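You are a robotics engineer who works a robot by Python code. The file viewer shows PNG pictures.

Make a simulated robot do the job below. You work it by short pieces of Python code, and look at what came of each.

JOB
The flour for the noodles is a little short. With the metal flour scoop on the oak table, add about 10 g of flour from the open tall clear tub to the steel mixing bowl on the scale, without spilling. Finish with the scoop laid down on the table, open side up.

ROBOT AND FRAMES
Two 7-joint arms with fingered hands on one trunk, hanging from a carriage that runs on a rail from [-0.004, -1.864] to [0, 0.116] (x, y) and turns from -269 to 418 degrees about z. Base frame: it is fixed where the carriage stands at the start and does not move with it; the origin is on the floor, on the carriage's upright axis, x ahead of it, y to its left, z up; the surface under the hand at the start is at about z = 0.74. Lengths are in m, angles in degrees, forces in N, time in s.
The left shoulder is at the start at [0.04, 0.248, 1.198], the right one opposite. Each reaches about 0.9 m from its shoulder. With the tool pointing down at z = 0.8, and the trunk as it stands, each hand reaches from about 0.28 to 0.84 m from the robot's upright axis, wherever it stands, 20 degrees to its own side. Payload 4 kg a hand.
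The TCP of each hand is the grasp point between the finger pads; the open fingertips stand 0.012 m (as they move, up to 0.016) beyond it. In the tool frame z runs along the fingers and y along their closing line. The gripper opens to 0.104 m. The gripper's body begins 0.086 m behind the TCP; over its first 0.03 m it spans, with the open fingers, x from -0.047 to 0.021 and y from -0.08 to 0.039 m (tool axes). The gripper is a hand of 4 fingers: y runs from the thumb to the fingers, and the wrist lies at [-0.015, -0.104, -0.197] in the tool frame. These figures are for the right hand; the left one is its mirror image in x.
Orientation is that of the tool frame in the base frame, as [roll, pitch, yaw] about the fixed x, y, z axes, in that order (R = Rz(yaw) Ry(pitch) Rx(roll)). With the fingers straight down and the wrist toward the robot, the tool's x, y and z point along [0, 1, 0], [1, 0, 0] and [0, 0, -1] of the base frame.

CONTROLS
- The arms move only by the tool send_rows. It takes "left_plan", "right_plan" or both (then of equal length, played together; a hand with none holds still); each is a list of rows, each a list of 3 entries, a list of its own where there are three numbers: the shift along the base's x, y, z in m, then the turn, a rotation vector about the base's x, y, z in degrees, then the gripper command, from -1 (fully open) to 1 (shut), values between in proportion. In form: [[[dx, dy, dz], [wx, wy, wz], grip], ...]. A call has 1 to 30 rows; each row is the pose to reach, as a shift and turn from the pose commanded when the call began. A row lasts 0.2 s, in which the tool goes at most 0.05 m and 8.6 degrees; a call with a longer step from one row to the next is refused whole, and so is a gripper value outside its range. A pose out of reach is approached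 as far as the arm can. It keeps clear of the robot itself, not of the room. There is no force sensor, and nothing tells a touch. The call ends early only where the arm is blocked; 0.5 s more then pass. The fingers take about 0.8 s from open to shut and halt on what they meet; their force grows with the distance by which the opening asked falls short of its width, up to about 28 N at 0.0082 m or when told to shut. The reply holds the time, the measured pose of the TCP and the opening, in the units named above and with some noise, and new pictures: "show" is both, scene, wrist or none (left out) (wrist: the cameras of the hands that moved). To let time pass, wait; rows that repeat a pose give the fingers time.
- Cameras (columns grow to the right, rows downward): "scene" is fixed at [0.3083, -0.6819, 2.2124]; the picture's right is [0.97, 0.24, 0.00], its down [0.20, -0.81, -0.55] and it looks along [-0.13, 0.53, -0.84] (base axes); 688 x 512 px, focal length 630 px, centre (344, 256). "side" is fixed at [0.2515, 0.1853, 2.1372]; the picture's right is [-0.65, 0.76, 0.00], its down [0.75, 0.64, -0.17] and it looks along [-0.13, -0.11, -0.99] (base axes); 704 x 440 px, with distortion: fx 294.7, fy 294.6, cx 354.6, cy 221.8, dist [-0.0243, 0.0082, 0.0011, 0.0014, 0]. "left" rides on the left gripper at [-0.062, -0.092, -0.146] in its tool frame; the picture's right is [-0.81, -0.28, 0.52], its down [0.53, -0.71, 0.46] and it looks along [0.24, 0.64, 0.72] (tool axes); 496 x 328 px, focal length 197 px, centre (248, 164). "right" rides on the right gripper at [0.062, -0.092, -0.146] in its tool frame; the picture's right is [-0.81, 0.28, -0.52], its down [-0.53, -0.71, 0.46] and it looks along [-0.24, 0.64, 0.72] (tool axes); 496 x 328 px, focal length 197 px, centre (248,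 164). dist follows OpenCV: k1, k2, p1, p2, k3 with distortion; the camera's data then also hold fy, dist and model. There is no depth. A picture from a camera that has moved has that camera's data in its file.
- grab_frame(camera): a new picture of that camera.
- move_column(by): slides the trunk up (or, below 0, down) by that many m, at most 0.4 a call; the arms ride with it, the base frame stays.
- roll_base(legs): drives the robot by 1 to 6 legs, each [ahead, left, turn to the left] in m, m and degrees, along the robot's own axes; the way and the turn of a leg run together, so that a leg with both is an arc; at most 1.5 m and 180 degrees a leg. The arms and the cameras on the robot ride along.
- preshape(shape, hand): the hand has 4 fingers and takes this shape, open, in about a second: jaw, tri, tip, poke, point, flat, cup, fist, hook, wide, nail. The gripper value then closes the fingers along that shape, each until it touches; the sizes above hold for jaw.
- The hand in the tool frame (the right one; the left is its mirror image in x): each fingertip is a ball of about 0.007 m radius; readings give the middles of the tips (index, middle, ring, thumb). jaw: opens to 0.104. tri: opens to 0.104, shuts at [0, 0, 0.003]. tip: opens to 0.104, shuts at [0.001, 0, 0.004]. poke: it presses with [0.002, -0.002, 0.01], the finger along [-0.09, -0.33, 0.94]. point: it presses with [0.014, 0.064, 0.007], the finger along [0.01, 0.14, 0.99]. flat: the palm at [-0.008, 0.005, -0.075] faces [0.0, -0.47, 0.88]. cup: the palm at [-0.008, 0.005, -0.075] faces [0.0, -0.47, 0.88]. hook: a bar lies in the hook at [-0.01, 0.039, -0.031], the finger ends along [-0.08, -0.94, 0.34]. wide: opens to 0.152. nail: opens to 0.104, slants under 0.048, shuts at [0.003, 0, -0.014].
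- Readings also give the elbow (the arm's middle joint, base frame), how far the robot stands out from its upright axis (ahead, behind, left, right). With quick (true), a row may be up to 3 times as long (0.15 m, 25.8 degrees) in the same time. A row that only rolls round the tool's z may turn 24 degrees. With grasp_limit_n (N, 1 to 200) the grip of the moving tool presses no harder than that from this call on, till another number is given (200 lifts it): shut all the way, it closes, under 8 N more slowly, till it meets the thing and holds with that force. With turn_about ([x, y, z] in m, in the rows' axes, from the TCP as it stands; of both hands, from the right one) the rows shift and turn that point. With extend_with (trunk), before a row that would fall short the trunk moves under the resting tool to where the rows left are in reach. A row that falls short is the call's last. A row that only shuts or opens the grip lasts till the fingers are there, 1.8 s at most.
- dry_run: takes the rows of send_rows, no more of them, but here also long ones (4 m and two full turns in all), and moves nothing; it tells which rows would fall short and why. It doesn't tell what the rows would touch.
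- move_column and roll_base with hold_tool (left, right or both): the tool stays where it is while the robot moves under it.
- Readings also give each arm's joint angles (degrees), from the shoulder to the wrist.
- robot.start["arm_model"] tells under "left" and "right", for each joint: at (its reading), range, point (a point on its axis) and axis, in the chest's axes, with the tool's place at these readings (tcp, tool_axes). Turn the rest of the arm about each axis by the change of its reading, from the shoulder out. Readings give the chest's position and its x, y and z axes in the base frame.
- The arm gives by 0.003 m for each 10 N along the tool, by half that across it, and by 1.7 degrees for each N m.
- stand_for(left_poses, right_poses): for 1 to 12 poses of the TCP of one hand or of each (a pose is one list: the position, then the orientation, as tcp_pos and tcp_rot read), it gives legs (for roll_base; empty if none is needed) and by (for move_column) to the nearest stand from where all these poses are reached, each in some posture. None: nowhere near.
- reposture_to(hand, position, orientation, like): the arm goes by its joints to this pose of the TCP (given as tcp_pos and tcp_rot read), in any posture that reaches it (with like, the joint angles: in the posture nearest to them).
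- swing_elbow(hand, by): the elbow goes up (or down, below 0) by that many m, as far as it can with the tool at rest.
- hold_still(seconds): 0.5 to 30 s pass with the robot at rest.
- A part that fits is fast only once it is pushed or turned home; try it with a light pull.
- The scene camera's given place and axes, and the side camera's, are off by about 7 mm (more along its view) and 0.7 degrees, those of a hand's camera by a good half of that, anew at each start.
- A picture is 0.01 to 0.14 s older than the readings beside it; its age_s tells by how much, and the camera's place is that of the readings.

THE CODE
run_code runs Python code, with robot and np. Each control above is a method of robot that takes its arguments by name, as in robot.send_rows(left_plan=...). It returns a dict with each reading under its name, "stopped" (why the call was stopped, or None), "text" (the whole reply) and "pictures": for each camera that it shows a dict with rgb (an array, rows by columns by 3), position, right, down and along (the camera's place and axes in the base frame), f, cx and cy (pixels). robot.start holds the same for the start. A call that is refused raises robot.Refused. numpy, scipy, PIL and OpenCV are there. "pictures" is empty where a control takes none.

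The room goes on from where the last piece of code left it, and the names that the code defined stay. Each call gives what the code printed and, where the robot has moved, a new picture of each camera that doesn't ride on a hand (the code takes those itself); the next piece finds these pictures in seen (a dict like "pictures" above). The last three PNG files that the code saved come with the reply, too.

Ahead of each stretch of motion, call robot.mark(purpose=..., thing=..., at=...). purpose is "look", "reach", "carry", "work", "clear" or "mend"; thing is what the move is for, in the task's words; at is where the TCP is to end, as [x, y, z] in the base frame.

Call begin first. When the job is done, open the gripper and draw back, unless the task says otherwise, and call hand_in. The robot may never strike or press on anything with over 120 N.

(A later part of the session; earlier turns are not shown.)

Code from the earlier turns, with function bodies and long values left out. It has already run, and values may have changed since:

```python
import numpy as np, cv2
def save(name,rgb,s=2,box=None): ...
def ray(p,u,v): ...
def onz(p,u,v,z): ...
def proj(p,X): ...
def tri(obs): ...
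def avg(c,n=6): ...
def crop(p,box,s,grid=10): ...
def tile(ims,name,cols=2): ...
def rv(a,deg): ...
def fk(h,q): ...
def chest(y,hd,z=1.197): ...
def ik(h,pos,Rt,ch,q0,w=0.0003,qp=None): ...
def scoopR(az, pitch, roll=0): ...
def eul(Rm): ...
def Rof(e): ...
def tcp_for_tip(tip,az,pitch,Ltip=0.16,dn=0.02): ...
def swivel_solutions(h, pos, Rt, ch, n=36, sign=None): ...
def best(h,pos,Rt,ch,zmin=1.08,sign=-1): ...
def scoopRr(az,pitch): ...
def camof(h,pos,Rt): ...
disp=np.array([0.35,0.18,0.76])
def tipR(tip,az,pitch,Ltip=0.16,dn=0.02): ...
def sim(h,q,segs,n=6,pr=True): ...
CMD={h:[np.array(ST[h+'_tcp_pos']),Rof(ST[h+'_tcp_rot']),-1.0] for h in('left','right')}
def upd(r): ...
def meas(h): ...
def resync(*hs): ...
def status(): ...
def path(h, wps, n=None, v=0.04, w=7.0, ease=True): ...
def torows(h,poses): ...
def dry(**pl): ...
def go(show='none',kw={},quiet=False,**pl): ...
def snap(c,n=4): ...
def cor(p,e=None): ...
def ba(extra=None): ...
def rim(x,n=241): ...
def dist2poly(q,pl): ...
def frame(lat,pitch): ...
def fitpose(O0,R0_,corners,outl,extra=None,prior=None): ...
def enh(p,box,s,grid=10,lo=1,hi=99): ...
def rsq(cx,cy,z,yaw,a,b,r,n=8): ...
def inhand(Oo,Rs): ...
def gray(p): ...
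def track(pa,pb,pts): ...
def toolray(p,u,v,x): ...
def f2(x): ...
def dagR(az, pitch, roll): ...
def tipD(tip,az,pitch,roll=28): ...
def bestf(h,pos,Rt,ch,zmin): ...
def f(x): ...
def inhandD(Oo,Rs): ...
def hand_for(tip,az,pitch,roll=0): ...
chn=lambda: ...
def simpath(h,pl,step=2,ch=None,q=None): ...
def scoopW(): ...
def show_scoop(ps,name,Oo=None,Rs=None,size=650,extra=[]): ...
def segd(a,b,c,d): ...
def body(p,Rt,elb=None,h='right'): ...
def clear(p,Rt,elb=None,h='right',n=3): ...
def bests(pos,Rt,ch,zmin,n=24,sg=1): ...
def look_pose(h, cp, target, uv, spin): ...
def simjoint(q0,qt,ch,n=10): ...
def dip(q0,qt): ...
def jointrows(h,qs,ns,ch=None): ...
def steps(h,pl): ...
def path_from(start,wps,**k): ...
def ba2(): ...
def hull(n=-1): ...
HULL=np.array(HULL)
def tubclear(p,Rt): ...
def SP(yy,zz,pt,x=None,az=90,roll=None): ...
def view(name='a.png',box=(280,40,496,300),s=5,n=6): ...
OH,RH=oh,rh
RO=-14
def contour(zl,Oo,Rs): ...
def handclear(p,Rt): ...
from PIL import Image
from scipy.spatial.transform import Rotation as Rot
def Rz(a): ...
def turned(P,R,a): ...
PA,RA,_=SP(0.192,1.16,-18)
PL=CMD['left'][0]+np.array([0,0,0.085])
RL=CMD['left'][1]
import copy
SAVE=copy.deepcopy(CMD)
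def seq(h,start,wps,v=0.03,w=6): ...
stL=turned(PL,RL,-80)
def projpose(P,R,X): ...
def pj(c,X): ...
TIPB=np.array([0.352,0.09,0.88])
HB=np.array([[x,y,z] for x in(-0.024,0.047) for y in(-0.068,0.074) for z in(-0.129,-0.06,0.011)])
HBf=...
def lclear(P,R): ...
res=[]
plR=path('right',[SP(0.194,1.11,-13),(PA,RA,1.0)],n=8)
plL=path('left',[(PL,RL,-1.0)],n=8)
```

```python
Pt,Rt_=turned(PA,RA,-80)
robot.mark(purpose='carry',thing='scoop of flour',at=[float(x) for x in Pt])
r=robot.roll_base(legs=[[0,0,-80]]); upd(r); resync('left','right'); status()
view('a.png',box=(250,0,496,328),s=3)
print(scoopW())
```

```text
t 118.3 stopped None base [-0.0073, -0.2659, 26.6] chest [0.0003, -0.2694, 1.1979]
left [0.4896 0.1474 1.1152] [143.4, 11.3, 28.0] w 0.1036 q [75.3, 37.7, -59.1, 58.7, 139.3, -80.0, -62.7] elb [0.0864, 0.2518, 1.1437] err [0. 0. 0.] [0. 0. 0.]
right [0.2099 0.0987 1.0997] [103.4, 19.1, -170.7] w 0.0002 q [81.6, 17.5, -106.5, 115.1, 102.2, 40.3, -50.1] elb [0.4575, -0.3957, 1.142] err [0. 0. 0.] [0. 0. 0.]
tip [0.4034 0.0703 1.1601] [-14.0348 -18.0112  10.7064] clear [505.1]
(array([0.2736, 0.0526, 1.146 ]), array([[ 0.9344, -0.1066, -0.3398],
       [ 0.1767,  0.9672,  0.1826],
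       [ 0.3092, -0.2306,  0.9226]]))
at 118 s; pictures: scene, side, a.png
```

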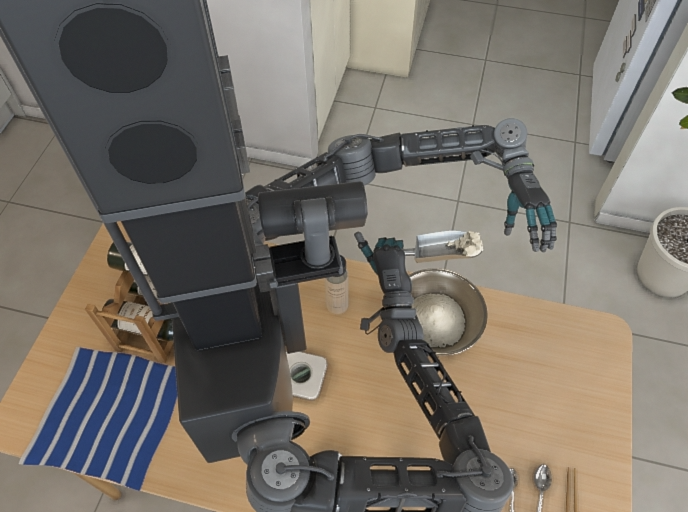

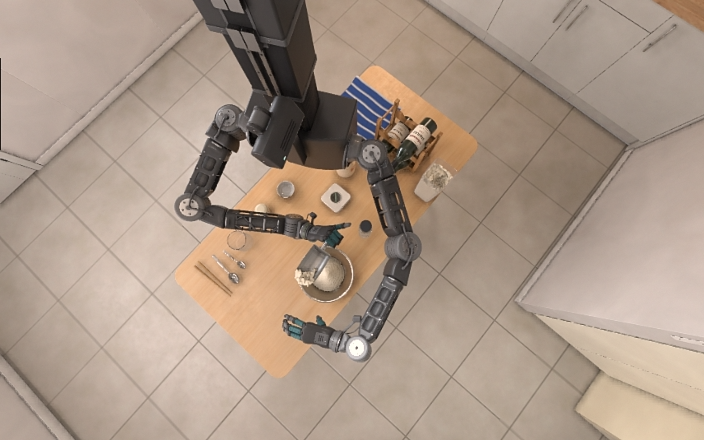

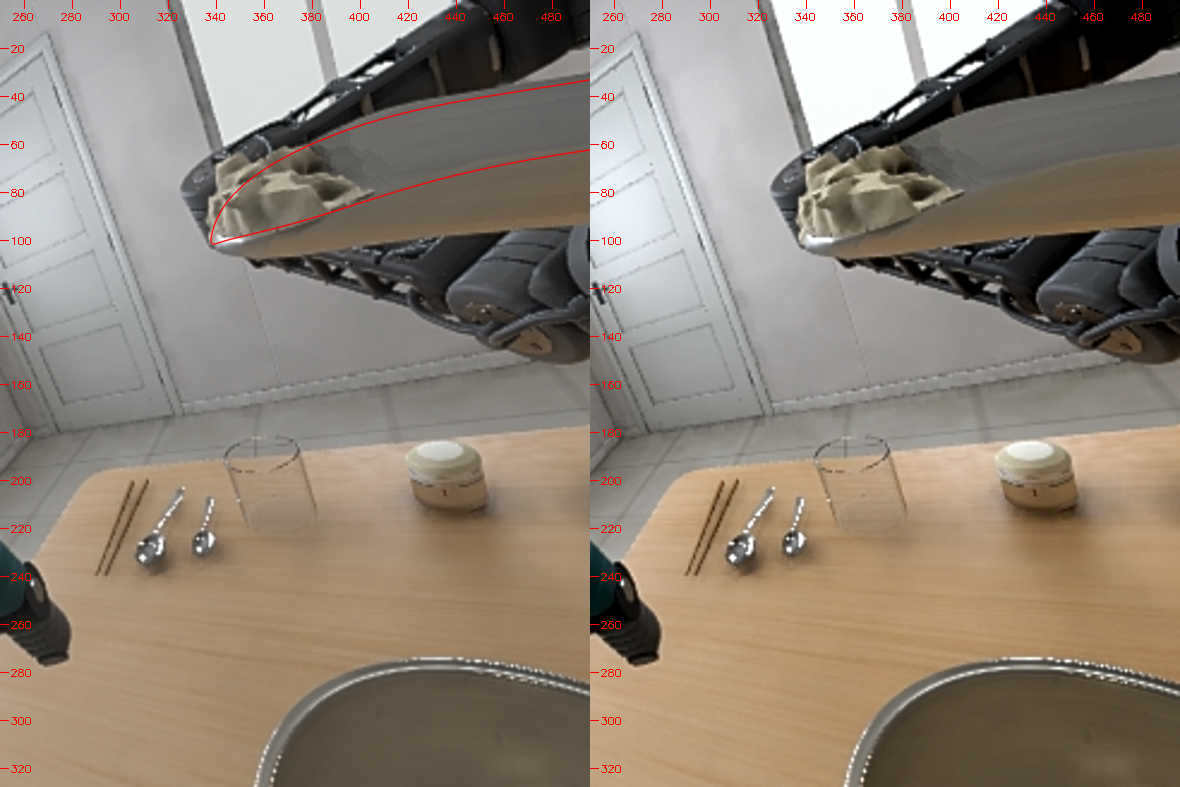

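```python
PV,RV=look_pose('left',np.array([0.28,0.33,0.92]),disp,(415,240),12)
print(PV,eul(RV),lclear(PV,RV))
P0,R0,_=CMD['left']
Rm=Rot.from_rotvec(0.6*Rot.from_matrix(RV@R0.T).as_rotvec()).as_matrix()@R0
wl=[(np.array([0.45,0.27,0.99]),Rm,-1.0),(PV,RV,-1.0)]
AZ=30
def BP(x,y,z,pt,az=None,roll=None):
    P,R=hand_for(np.array([x,y,z]),AZ if az is None else az,pt,RO if roll is None else roll); return (P,R,1.0)
wr_=[BP(0.37,0.085,1.05,-16,az=22),BP(0.352,0.09,0.955,-12)]
plL=path('left',wl,n=14); plR=path('right',wr_,n=14)
simpath('left',plL); simpath('right',plR); dry(left=plL,right=plR)
print(plL[3])
def bowlclear(P,R):
    pts=np.array([[x,y,z] for x in (-0.05,-0.01,0.03) for y in (-0.06,-0.01,0.04) for z in (-0.13,-0.09,-0.05,-0.01)])
    W=P+pts@R.T; S=P+(OH+HULL@RH.T)@R.T
    wr=P+R@np.array([-0.015,-0.104,-0.197]); cm=P+R@np.array([0.062,-0.092,-0.146])
    def d(W):
        rr=np.hypot(W[:,0]-0.352,W[:,1]-0.09); return np.hypot(rr-0.121,W[:,2]-0.84)
    return dict(hand=d(W).min().round(3),scoop=d(S).min().round(3),wrist=(d(wr[None])[0]-0.045).round(3),cam=(d(cm[None])[0]-0.03).round(3),zmin=round(min(W[:,2].min(),wr[2]-0.045,cm[2]-0.03),3))
for w in wr_+[BP(0.352,0.09,0.90,0),BP(0.352,0.09,0.88,10),BP(0.352,0.09,0.87,25),BP(0.352,0.09,0.865,50)]: print(bowlclear(w[0],w[1]),clear(w[0],w[1],None))
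```

```text
[0.4337 0.2708 0.8391] [145.3796  12.2914  52.3328] 0.046640809022345436
1 [ 75.  39. -59.  57. 140. -81. -64.] 0.0 24 elb [0.08 0.25 1.14] wr [0.41 0.36 1.2 ] cam [0.36 0.28 1.18]
3 [ 72.  42. -58.  52. 140. -82. -69.] 0.0 24 elb [0.07 0.26 1.13] wr [0.39 0.41 1.16] cam [0.34 0.33 1.14]
5 [ 68.  44. -58.  49. 140. -81. -73.] 0.0 24 elb [0.05 0.26 1.12] wr [0.36 0.44 1.12] cam [0.32 0.35 1.1 ]
7 [ 62.  46. -57.  52. 141. -75. -76.] 0.0 23 elb [0.03 0.26 1.1 ] wr [0.34 0.44 1.07] cam [0.3  0.35 1.06]
9 [ 56.  47. -57.  54. 142. -70. -79.] 0.0 22 elb [0.02 0.26 1.08] wr [0.32 0.43 1.02] cam [0.29 0.34 1.  ]
11 [ 50.  46. -56.  52. 143. -66. -85.] 0.0 21 elb [0.01 0.25 1.06] wr [0.3  0.42 0.96] cam [0.28 0.33 0.94]
13 [ 49.  44. -56.  50. 144. -65. -87.] 0.0 20 elb [0.01 0.25 1.05] wr [0.3  0.42 0.94] cam [0.28 0.33 0.92]
1 [  81.   17. -108.  115.   99.   41.  -48.] 0.0 29 elb [ 0.46 -0.4   1.14] wr [ 0.28 -0.11  1.04] cam [ 0.2  -0.07  1.01]
3 [  79.   16. -111.  112.   92.   43.  -42.] 0.0 32 elb [ 0.45 -0.39  1.13] wr [ 0.28 -0.11  1.01] cam [ 0.19 -0.08  0.98]
5 [  78.   15. -116.  109.   85.   46.  -35.] 0.0 31 elb [ 0.45 -0.39  1.12] wr [ 0.28 -0.12  0.98] cam [ 0.19 -0.09  0.95]
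7 [  77.   13. -120.  106.   78.   50.  -29.] 0.0 27 elb [ 0.44 -0.38  1.11] wr [ 0.28 -0.12  0.94] cam [ 0.19 -0.1   0.92]
9 [  75.   11. -124.  102.   74.   54.  -24.] 0.0 23 elb [ 0.44 -0.37  1.1 ] wr [ 0.28 -0.12  0.91] cam [ 0.19 -0.11  0.89]
11 [  74.    9. -127.   97.   69.   58.  -19.] 0.0 20 elb [ 0.43 -0.36  1.09] wr [ 0.28 -0.13  0.88] cam [ 0.19 -0.11  0.86]
13 [  73.    8. -128.   95.   68.   59.  -17.] 0.0 19 elb [ 0.43 -0.36  1.08] wr [ 0.28 -0.13  0.86] cam [ 0.19 -0.12  0.85]
every row is in reach
left fingertips at the last pose, as now bent (base frame): [[0.472, 0.241, 0.869], [0.484, 0.254, 0.866], [0.493, 0.268, 0.866], [0.391, 0.294, 0.804]]
right fingertips at the last pose, as now bent (base frame): [[0.178, -0.007, 0.921], [0.195, -0.005, 0.925], [0.212, -0.002, 0.932], [0.114, -0.006, 0.958]]
(array([0.4696, 0.2218, 1.068 ]), array([[ 0.8097,  0.5527,  0.1972],
       [ 0.5511, -0.6008, -0.5791],
       [-0.2016,  0.5776, -0.791 ]]), -1.0)
{'hand': np.float64(0.109), 'scoop': np.float64(0.167), 'wrist': np.float64(0.101), 'cam': np.float64(0.12), 'zmin': np.float64(0.895)} [(0.076, 'fist', 'bottle'), (0.116, 'hand', 'bottle'), (0.162, 'cam', 'bottle')]
{'hand': np.float64(0.034), 'scoop': np.float64(0.081), 'wrist': np.float64(0.064), 'cam': np.float64(0.11), 'zmin': np.float64(0.816)} [(0.064, 'fist', 'bottle'), (0.115, 'hand', 'bottle'), (0.183, 'cam', 'bottle')]
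{'hand': np.float64(0.028), 'scoop': np.float64(0.052), 'wrist': np.float64(0.073), 'cam': np.float64(0.126), 'zmin': np.float64(0.801)} [(0.064, 'fist', 'bottle'), (0.113, 'hand', 'bottle'), (0.185, 'cam', 'bottle')]
{'hand': np.float64(0.036), 'scoop': np.float64(0.052), 'wrist': np.float64(0.079), 'cam': np.float64(0.134), 'zmin': np.float64(0.814)} [(0.065, 'fist', 'bottle'), (0.114, 'hand', 'bottle'), (0.186, 'cam', 'bottle')]
{'hand': np.float64(0.056), 'scoop': np.float64(0.07), 'wrist': np.float64(0.09), 'cam': np.float64(0.149), 'zmin': np.float64(0.854)} [(0.074, 'fist', 'bottle'), (0.117, 'hand', 'bottle'), (0.185, 'cam', 'bottle')]
{'hand': np.float64(0.102), 'scoop': np.float64(0.095), 'wrist': np.float64(0.119), 'cam': np.float64(0.188), 'zmin': np.float64(0.926)} [(0.125, 'fist', 'bottle'), (0.147, 'hand', 'bottle'), (0.2, 'cam', 'bottle')]
at 118 s; pictures: scene, side
```

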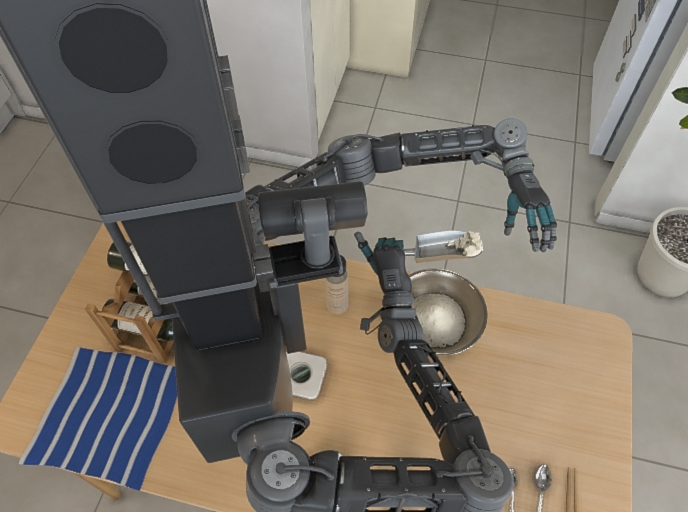

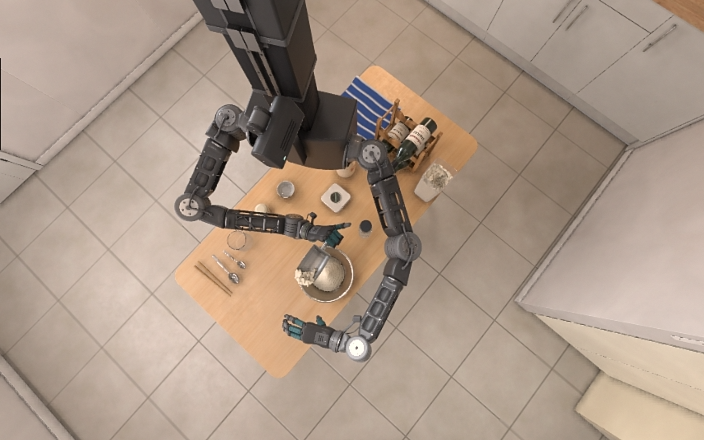

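```python
wr_=[BP(0.37,0.085,1.05,-15,az=22),BP(0.352,0.09,0.96,-9)]
plR=path('right',wr_,n=14)
robot.mark(purpose='carry',thing='scoop of flour to the steel mixing bowl',at=[float(x) for x in wr_[-1][0]])
r=go(left=plL,right=plR)
p=snap('left',8)
Image.fromarray(np.clip(p['rgb'],0,255).astype('uint8')).resize((1488,984),Image.LANCZOS).save('a.png')
```

```text
t 121.8 stopped None base [-0.0073, -0.2659, 26.6] chest [-0.0003, -0.2695, 1.1979]
left [0.4301 0.2696 0.8399] [145.5, 12.3, 52.4] w 0.1036 q [46.7, 44.1, -52.0, 50.6, 140.6, -65.2, -85.6] elb [0.0063, 0.2435, 1.0366] err [-0.0036 -0.0012  0.0008] [0.1 0.1 0. ]
right [0.1511 0.0512 0.9297] [103.5, 10.2, -151.1] w 0.0002 q [68.6, 12.6, -121.3, 98.1, 63.3, 52.8, -13.8] elb [0.4323, -0.382, 1.0616] err [-0.0026  0.0019  0.0004] [ 0.1 -0.1  0.3]
at 122 s; pictures: scene, side, a.png
```

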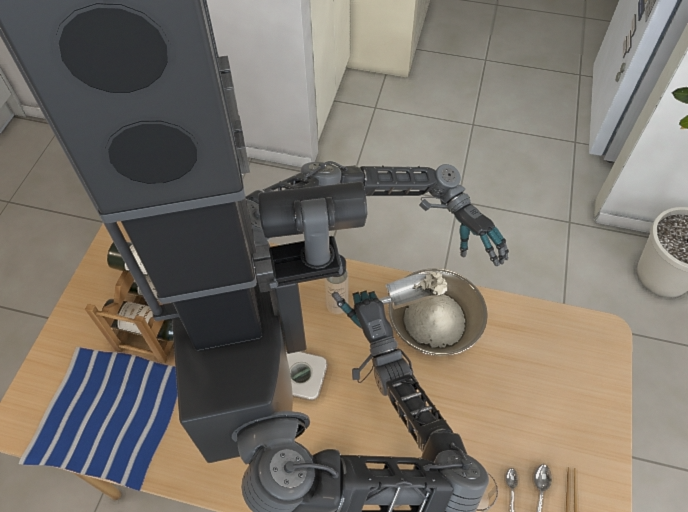

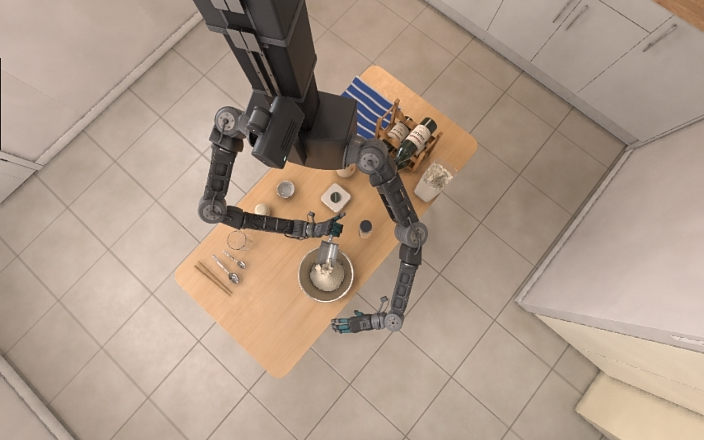

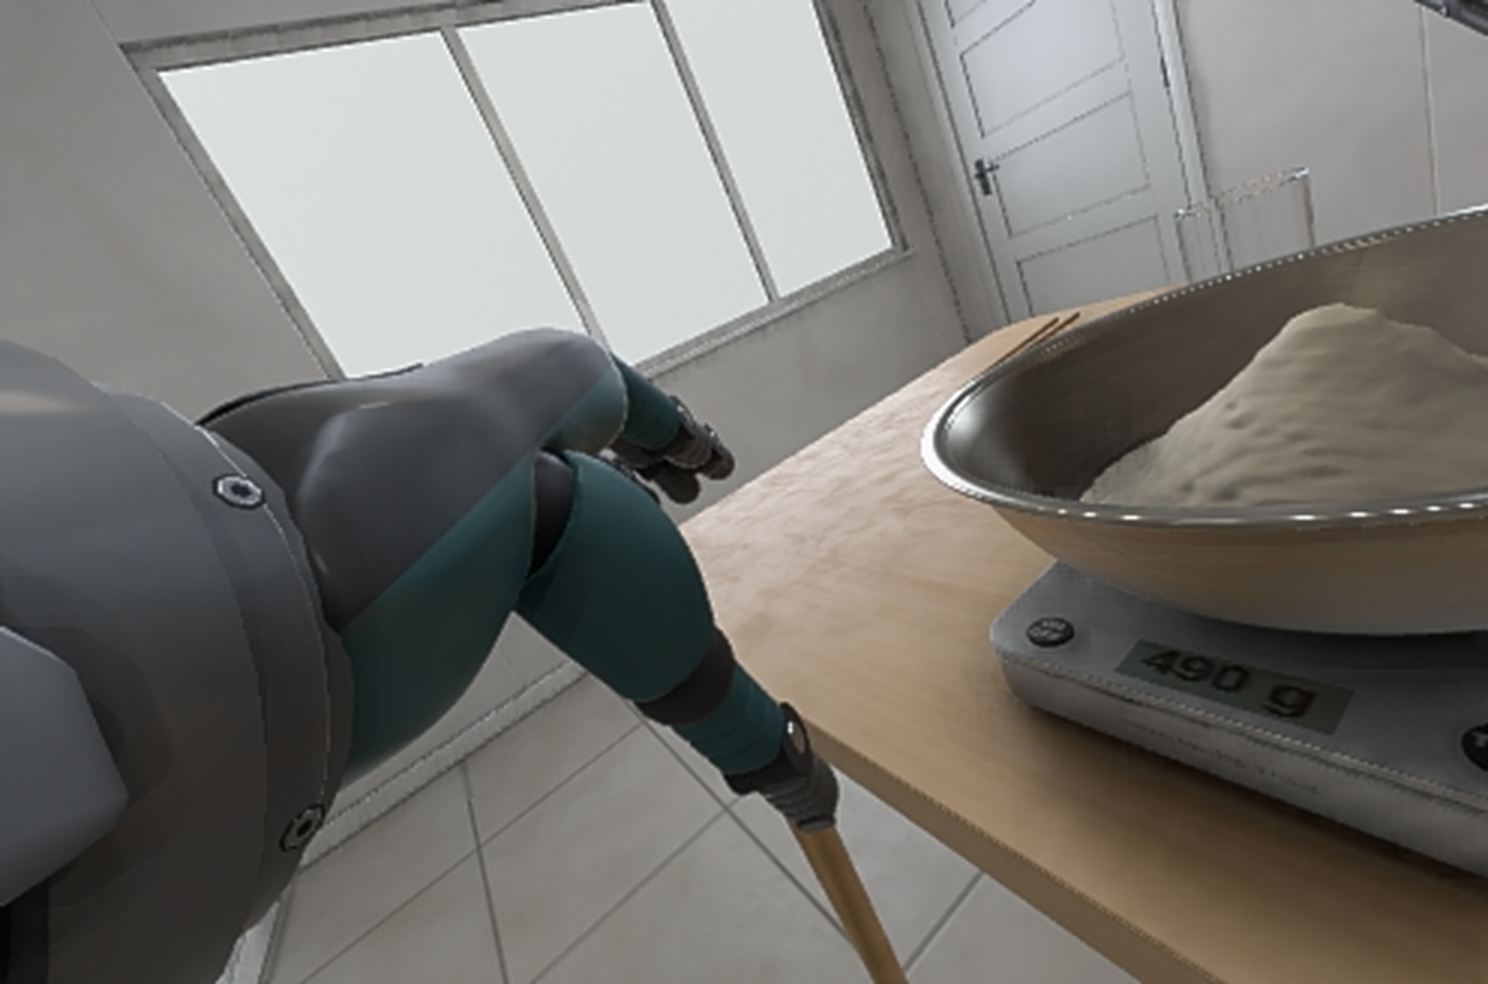

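```python
pc=cor(p)
d=ray(pc,(446,102)) if False else None
def rayv(c,u,v):
    d=c['along']+(u-c['cx'])/c['f']*c['right']+(v-c['cy'])/c['f']*c['down']; return d/np.linalg.norm(d)
d=rayv(pc,446,102); t=(0.09-pc['position'][1])/d[1]; print('heap peak',pc['position']+t*d)
def look(name='a.png',n=4):
    p=snap('left',n)
    a=np.clip(p['rgb'],0,255).astype('uint8')
    A=np.array(Image.fromarray(a[0:260,300:496]).resize((784,1040),Image.LANCZOS))
    D=np.array(Image.fromarray(a[200:256,362:460]).resize((784,448),Image.BICUBIC)).astype(float)
    D=np.clip((D-D.min())/(np.percentile(D,90)-D.min())*255,0,255).astype('uint8')
    s=snap('scene',3); b=np.clip(s['rgb'],0,255).astype('uint8')
    S=np.array(Image.fromarray(b[262:358,375:502]).resize((784,592),Image.LANCZOS))
    Image.fromarray(np.hstack([A,np.vstack([S,D])])).save(name)
    return p
w=[BP(0.352,0.09,0.91,0),BP(0.352,0.09,0.875,12)]
pl=path('right',w,v=0.015,w=3); print(len(pl))
robot.mark(purpose='work',thing='pour flour into the steel mixing bowl',at=[float(x) for x in w[-1][0]])
r=go(right=pl); p=look()
```

```text
heap peak [0.3378 0.09   0.8454]
9
t 123.9 stopped None base [-0.0073, -0.2659, 26.6] chest [-0.0002, -0.2695, 1.1981]
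left [0.4313 0.2699 0.8377] [145.5, 12.3, 52.4] w 0.1036 q [46.7, 44.0, -52.0, 50.5, 140.5, -65.1, -85.6] elb [0.0062, 0.2461, 1.0414] err [-0.0024 -0.0009 -0.0014] [0.1 0.1 0. ]
right [0.1551 0.0501 0.9165] [103.8, -10.7, -151.0] w 0.0002 q [62.3, 14.6, -118.1, 97.7, 67.2, 50.8, -0.3] elb [0.4182, -0.403, 1.0389] err [-0.0001 -0.0001  0.0013] [ 0.3 -0.   0.3]
at 124 s; pictures: scene, side, a.png
```

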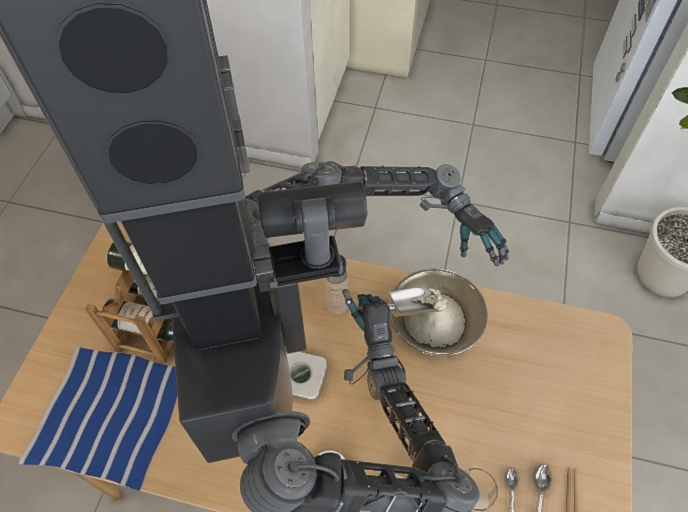

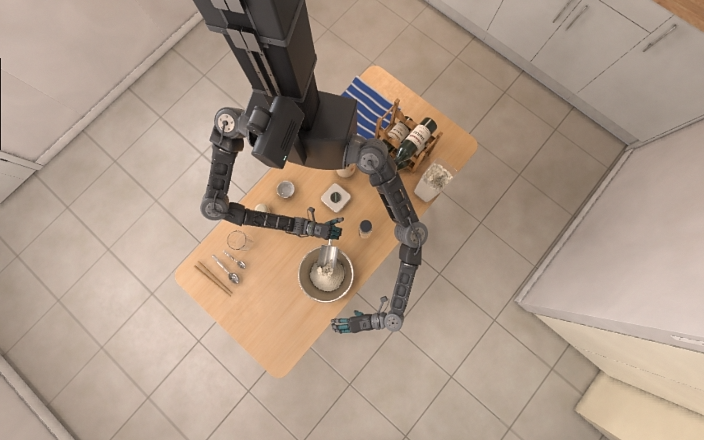

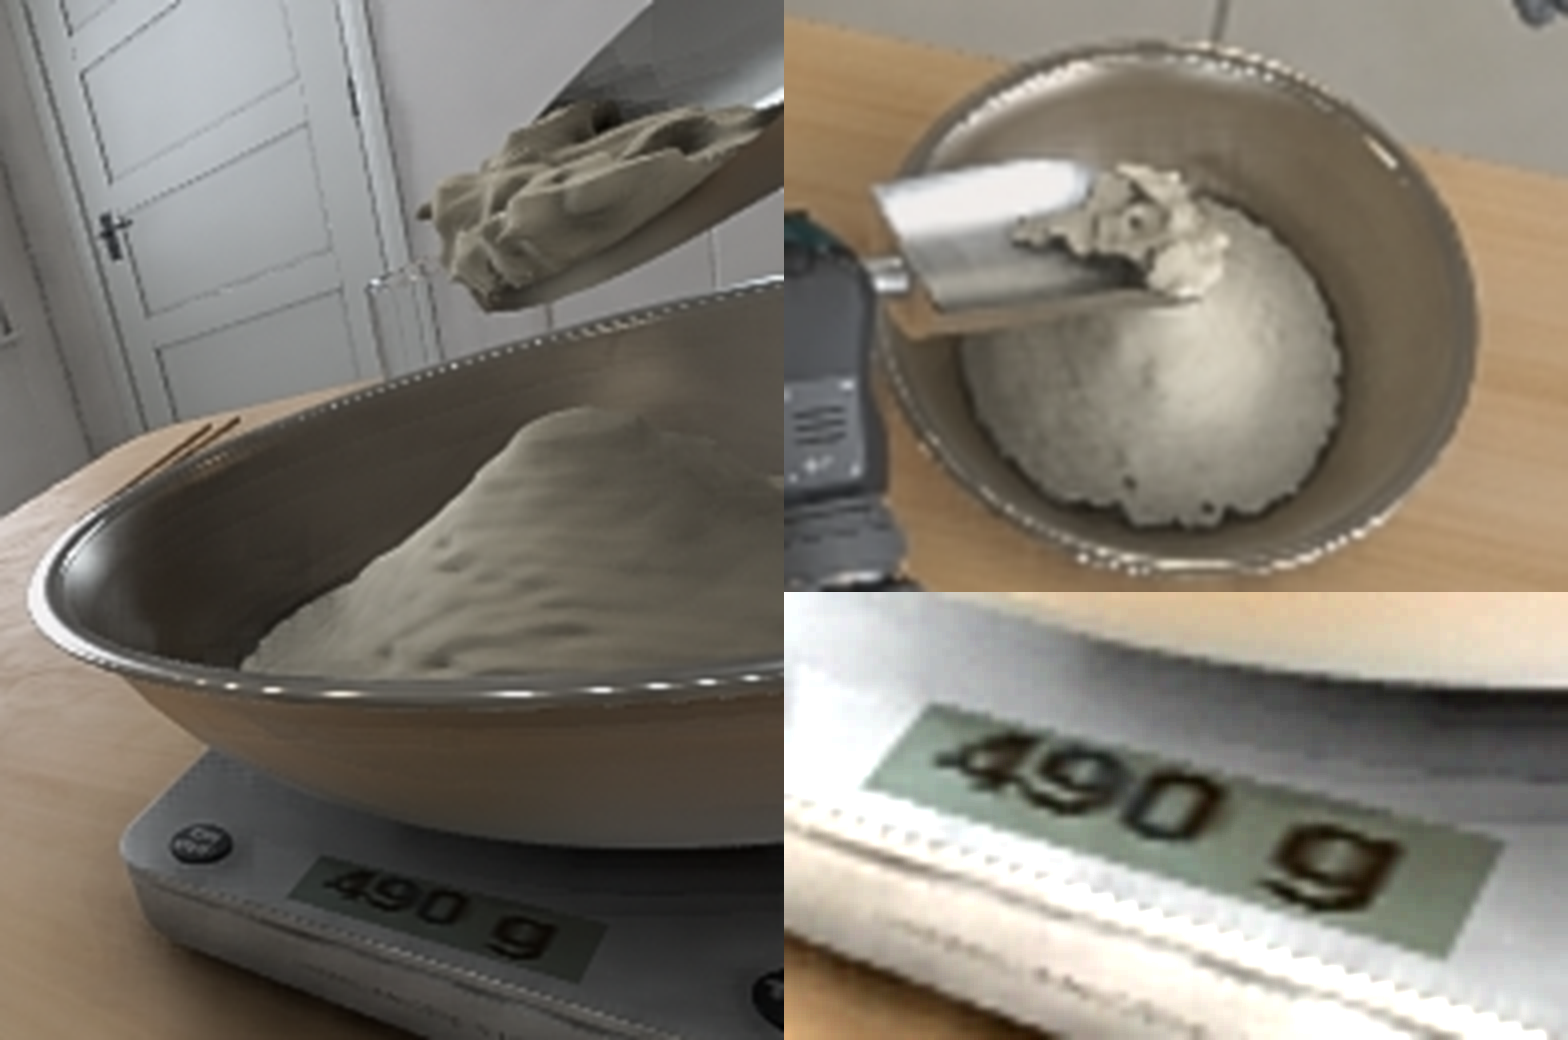

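```python
def tilt(pt,z=0.873,w=2.0,x=0.352,y=0.09,roll=None):
    W=BP(x,y,z,pt,roll=roll)
    pl=path('right',[W],v=0.02,w=w)
    robot.mark(purpose='work',thing='pour flour into the steel mixing bowl',at=[float(x) for x in W[0]])
    r=go(right=pl,quiet=True); print(len(pl),r['stopped'],r['time'],r['right_joint angles'],r['right_elbow'])
    return r
r=tilt(23); p=look()
```

```text
7 None 125.9 [63.8, 16.9, -114.7, 102.8, 75.2, 46.1, 4.4] [0.4284, -0.4113, 1.048]
at 126 s; pictures: scene, side, a.png
```

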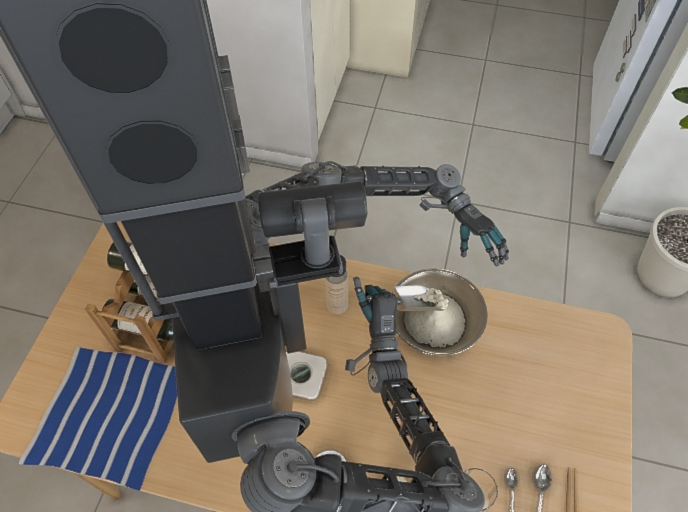

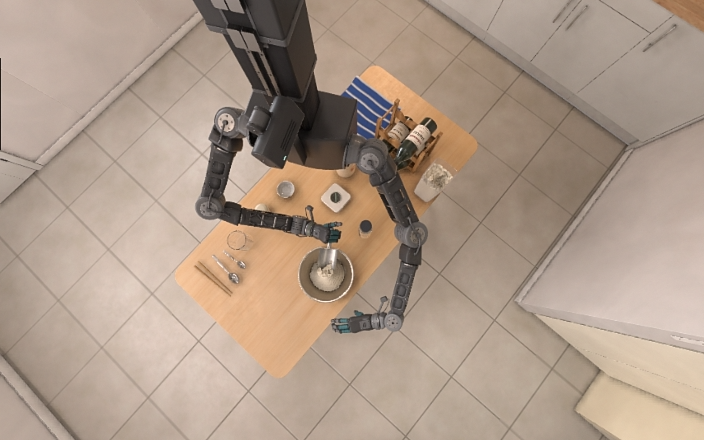

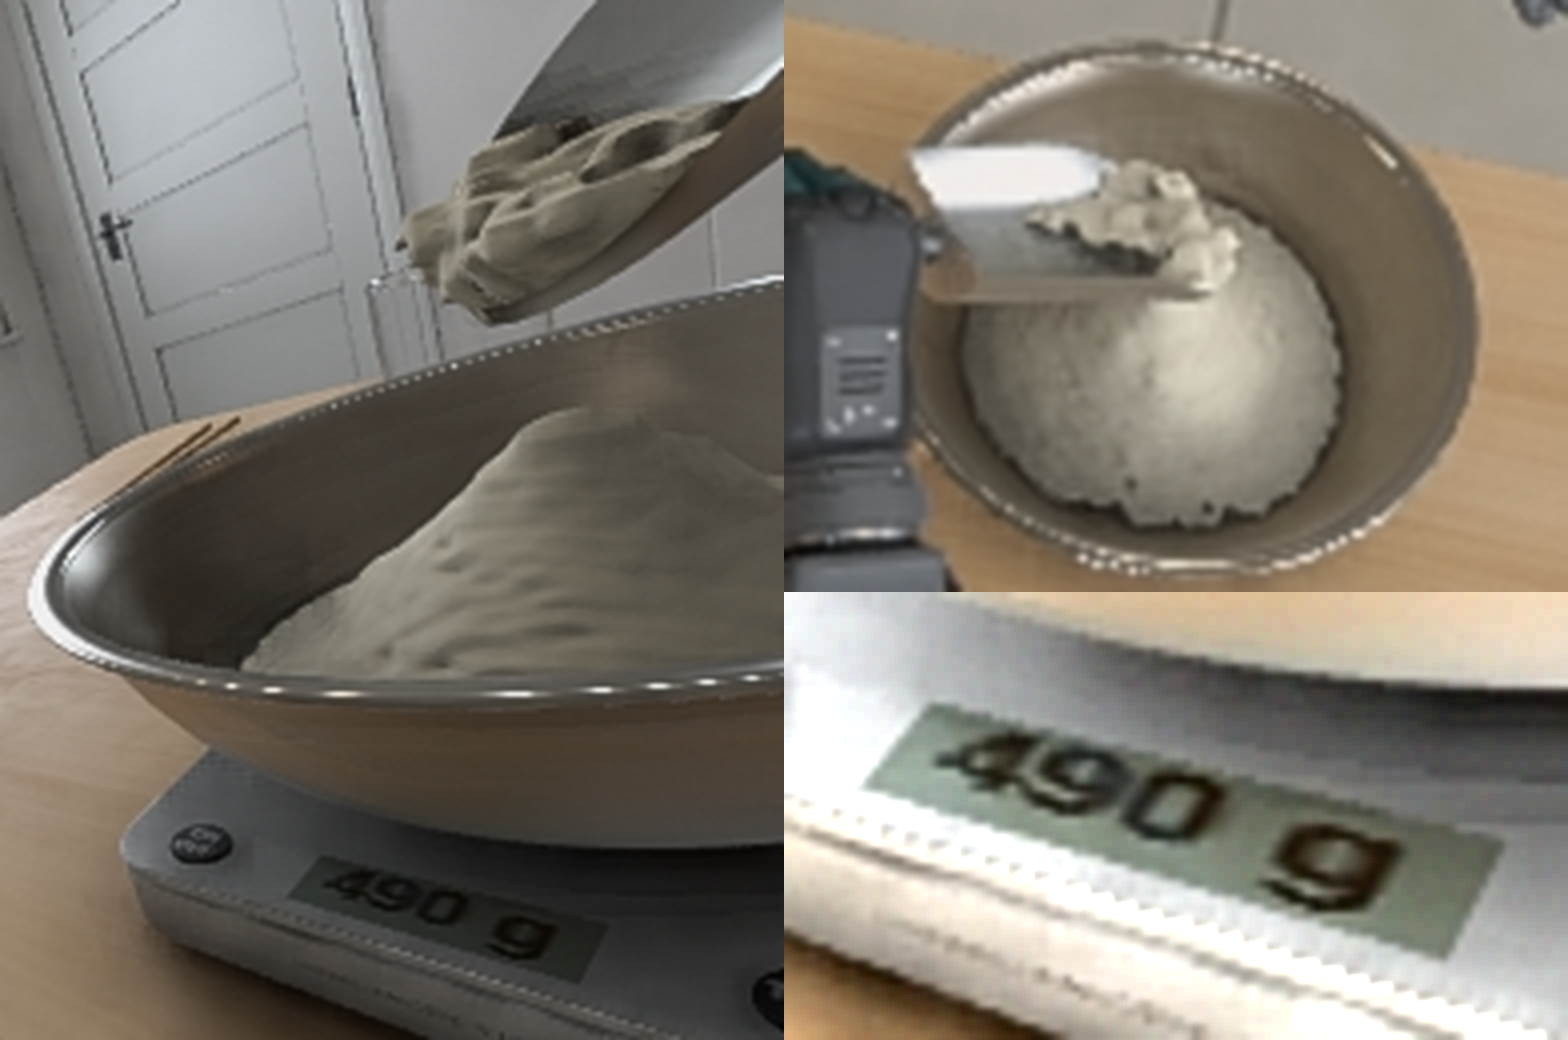

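```python
def dispimg(p):
    a=np.asarray(p['rgb'],float)[212:244,376:442].mean(2); return (a-a.mean())/a.std()
ref=dispimg(p)
pt=23
while pt<36:
    pt+=4
    r=tilt(pt,w=1.5)
    q=snap('left',2); dd=np.abs(dispimg(q)-ref); 
    import scipy.ndimage as ndi
    ch_=ndi.uniform_filter(dd,5).max(); print(pt,round(ch_,2))
    if ch_>0.7: break
p=look()
```

```text
4 None 127.3 [64.3, 17.8, -113.2, 104.7, 78.1, 44.0, 5.8] [0.4315, -0.4145, 1.0495]
27 0.15
4 None 128.4 [65.5, 18.4, -112.2, 106.1, 81.9, 42.6, 7.7] [0.4334, -0.4164, 1.0578]
31 0.21
4 None 129.8 [65.6, 19.0, -110.4, 107.3, 85.2, 40.6, 8.7] [0.4356, -0.4199, 1.0588]
35 0.21
4 None 131.1 [66.0, 19.9, -108.7, 108.6, 88.5, 38.6, 10.2] [0.4353, -0.4218, 1.0591]
39 0.12
at 131 s; pictures: scene, side, a.png
```

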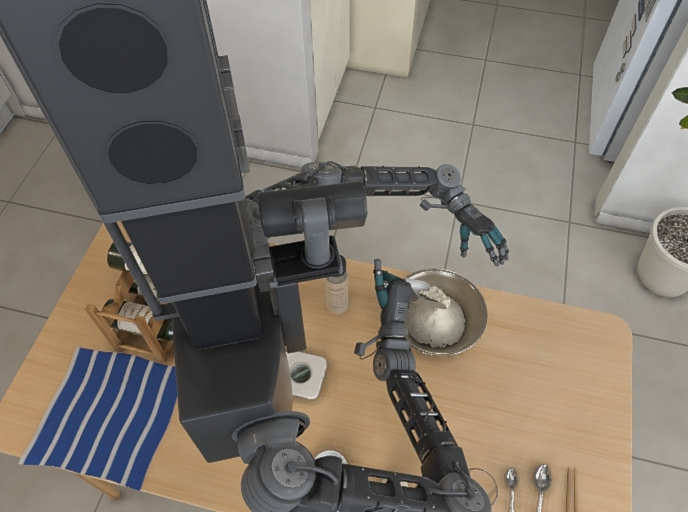

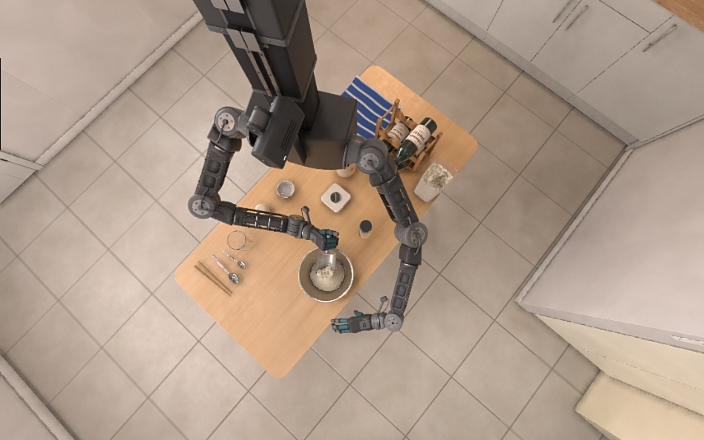

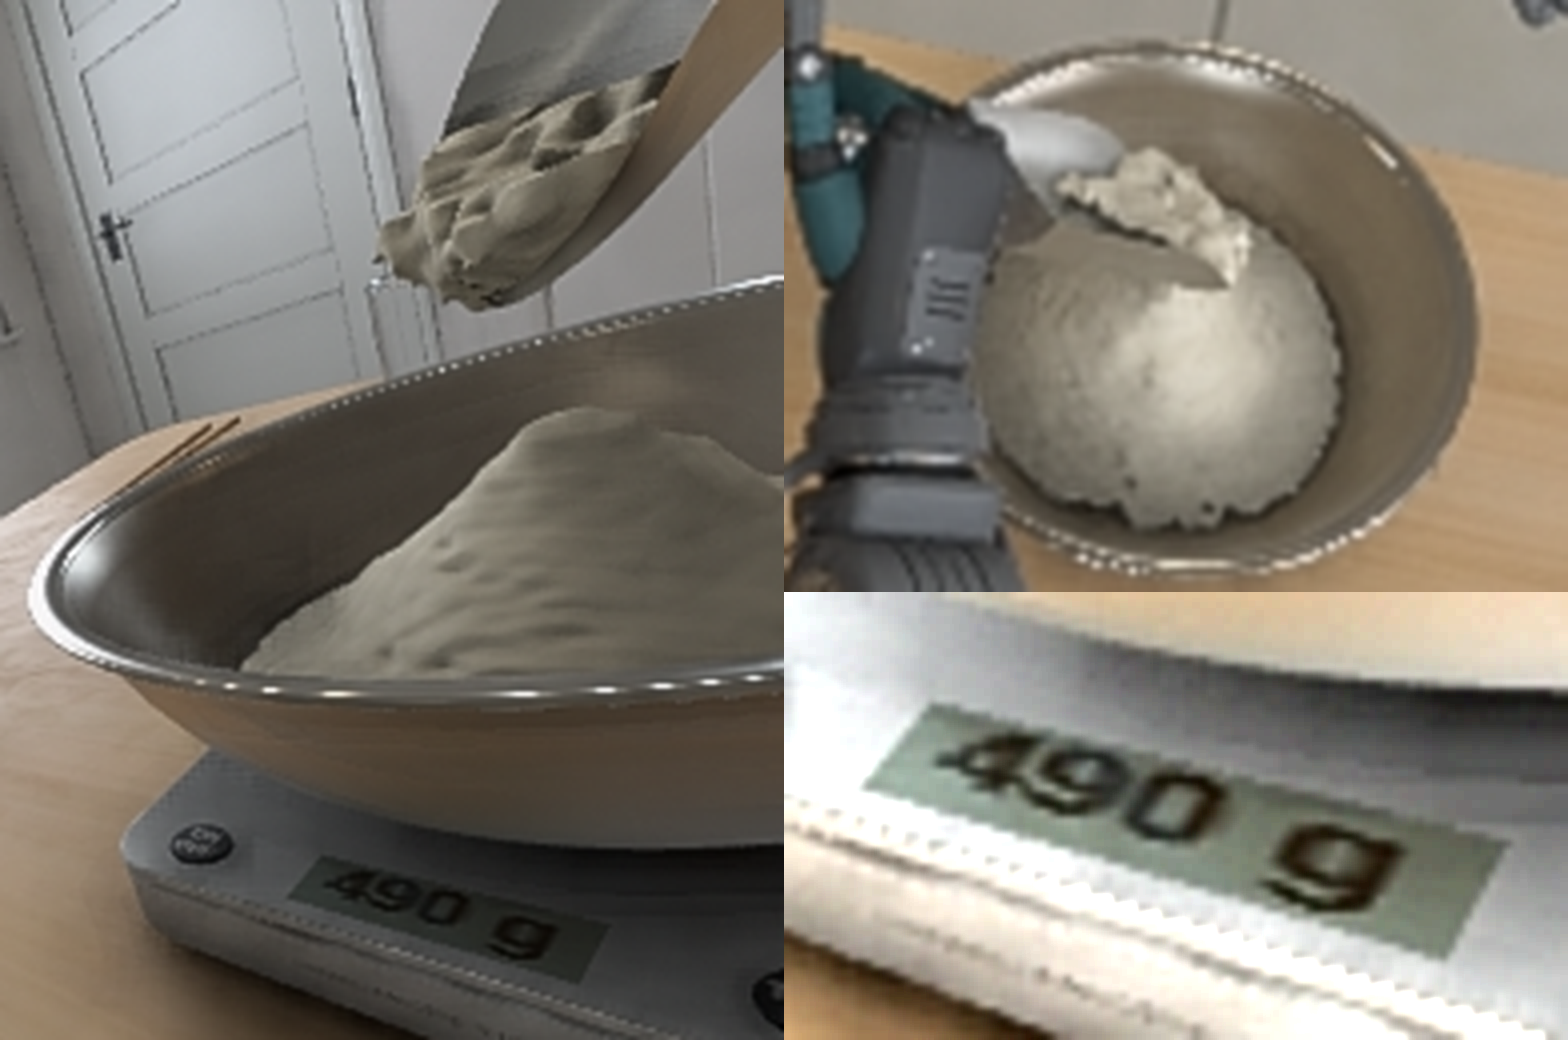

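```python
import time
ref=dispimg(p)
def heapimg(p): return ndi.gaussian_filter(np.asarray(p['rgb'],float)[92:170,365:490].mean(2),1)
href=heapimg(p)
frames=[]
while pt<48:
    pt+=2.5
    r=tilt(pt,w=1.3,z=0.872)
    q=snap('left',2); dd=np.abs(dispimg(q)-ref); frames.append(q)
    ch_=ndi.uniform_filter(dd,5).max(); hh=heapimg(q); hc=np.abs(hh-href-np.median(hh-href)).max(); print(pt,round(ch_,2),round(hc,1))
    if ch_>0.6 or hc>25: break
p=look()
```

```text
3 None 132.3 [67.0, 19.9, -108.4, 109.0, 91.2, 37.8, 11.1] [0.4385, -0.4245, 1.067]
41.5 0.29 38.0
at 132 s; pictures: scene, side, a.png
```

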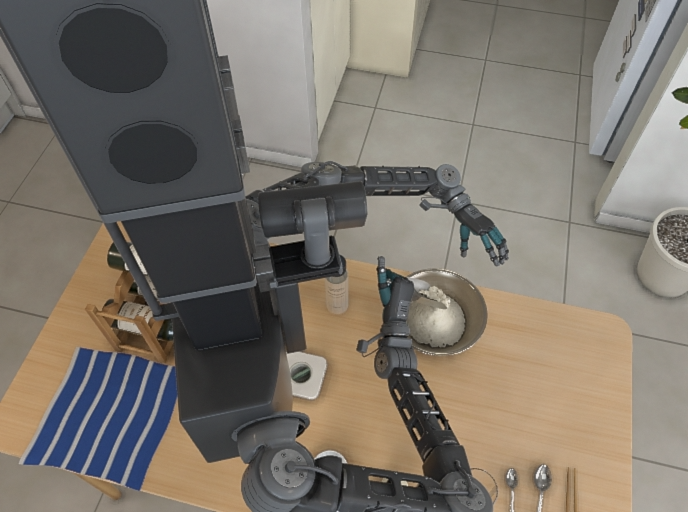

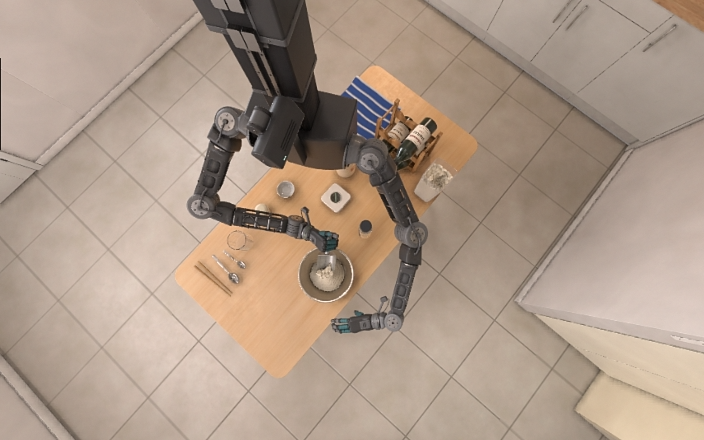

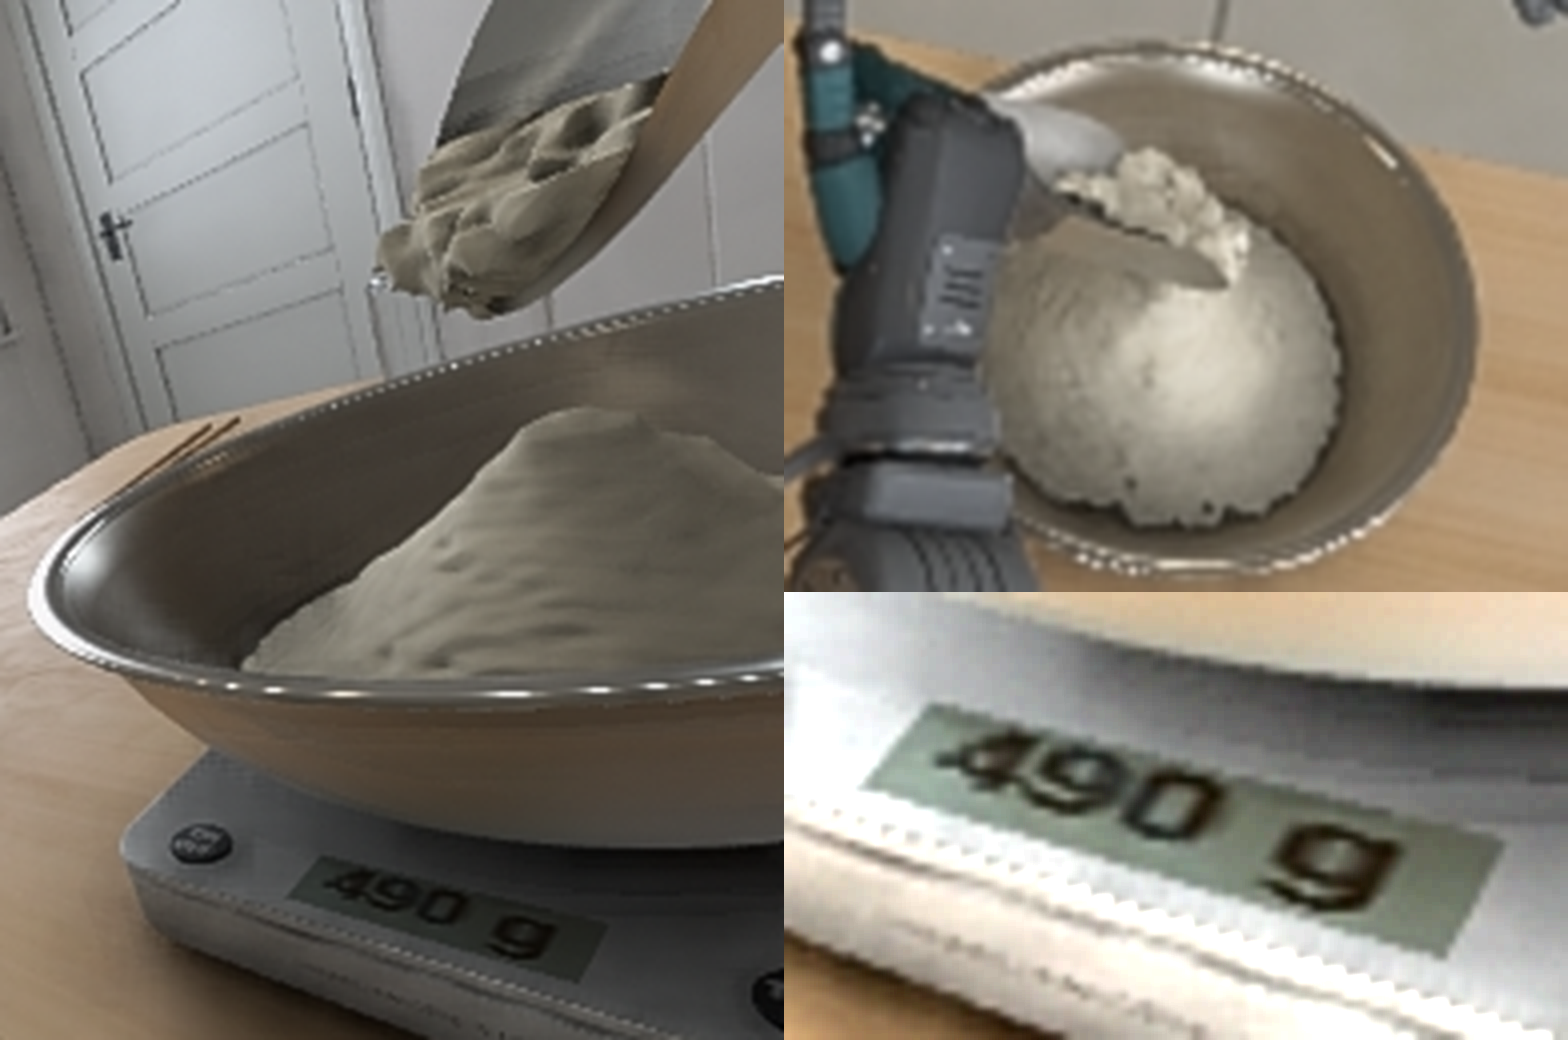

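```python
ref=dispimg(p)
def heapimg(p): return ndi.gaussian_filter(np.asarray(p['rgb'],float)[104:160,385:470].mean(2),1.5)
href=heapimg(p)
while pt<53:
    pt+=2.5
    r=tilt(pt,w=1.3,z=0.872)
    q=snap('left',2); dd=np.abs(dispimg(q)-ref); frames.append(q)
    ch_=ndi.uniform_filter(dd,5).max(); hh=heapimg(q); hc=np.abs(hh-href-np.median(hh-href)).max(); print(pt,round(ch_,2),round(hc,1))
    if ch_>0.6 or hc>22: break
p=look()
```

```text
3 None 133.3 [67.3, 20.1, -107.5, 108.9, 92.8, 36.7, 12.7] [0.4389, -0.4219, 1.0666]
44.0 0.07 3.6
3 None 134.3 [67.5, 20.4, -106.5, 109.0, 94.3, 35.6, 14.3] [0.4426, -0.4249, 1.0663]
46.5 0.43 93.2
at 135 s; pictures: scene, side, a.png
```

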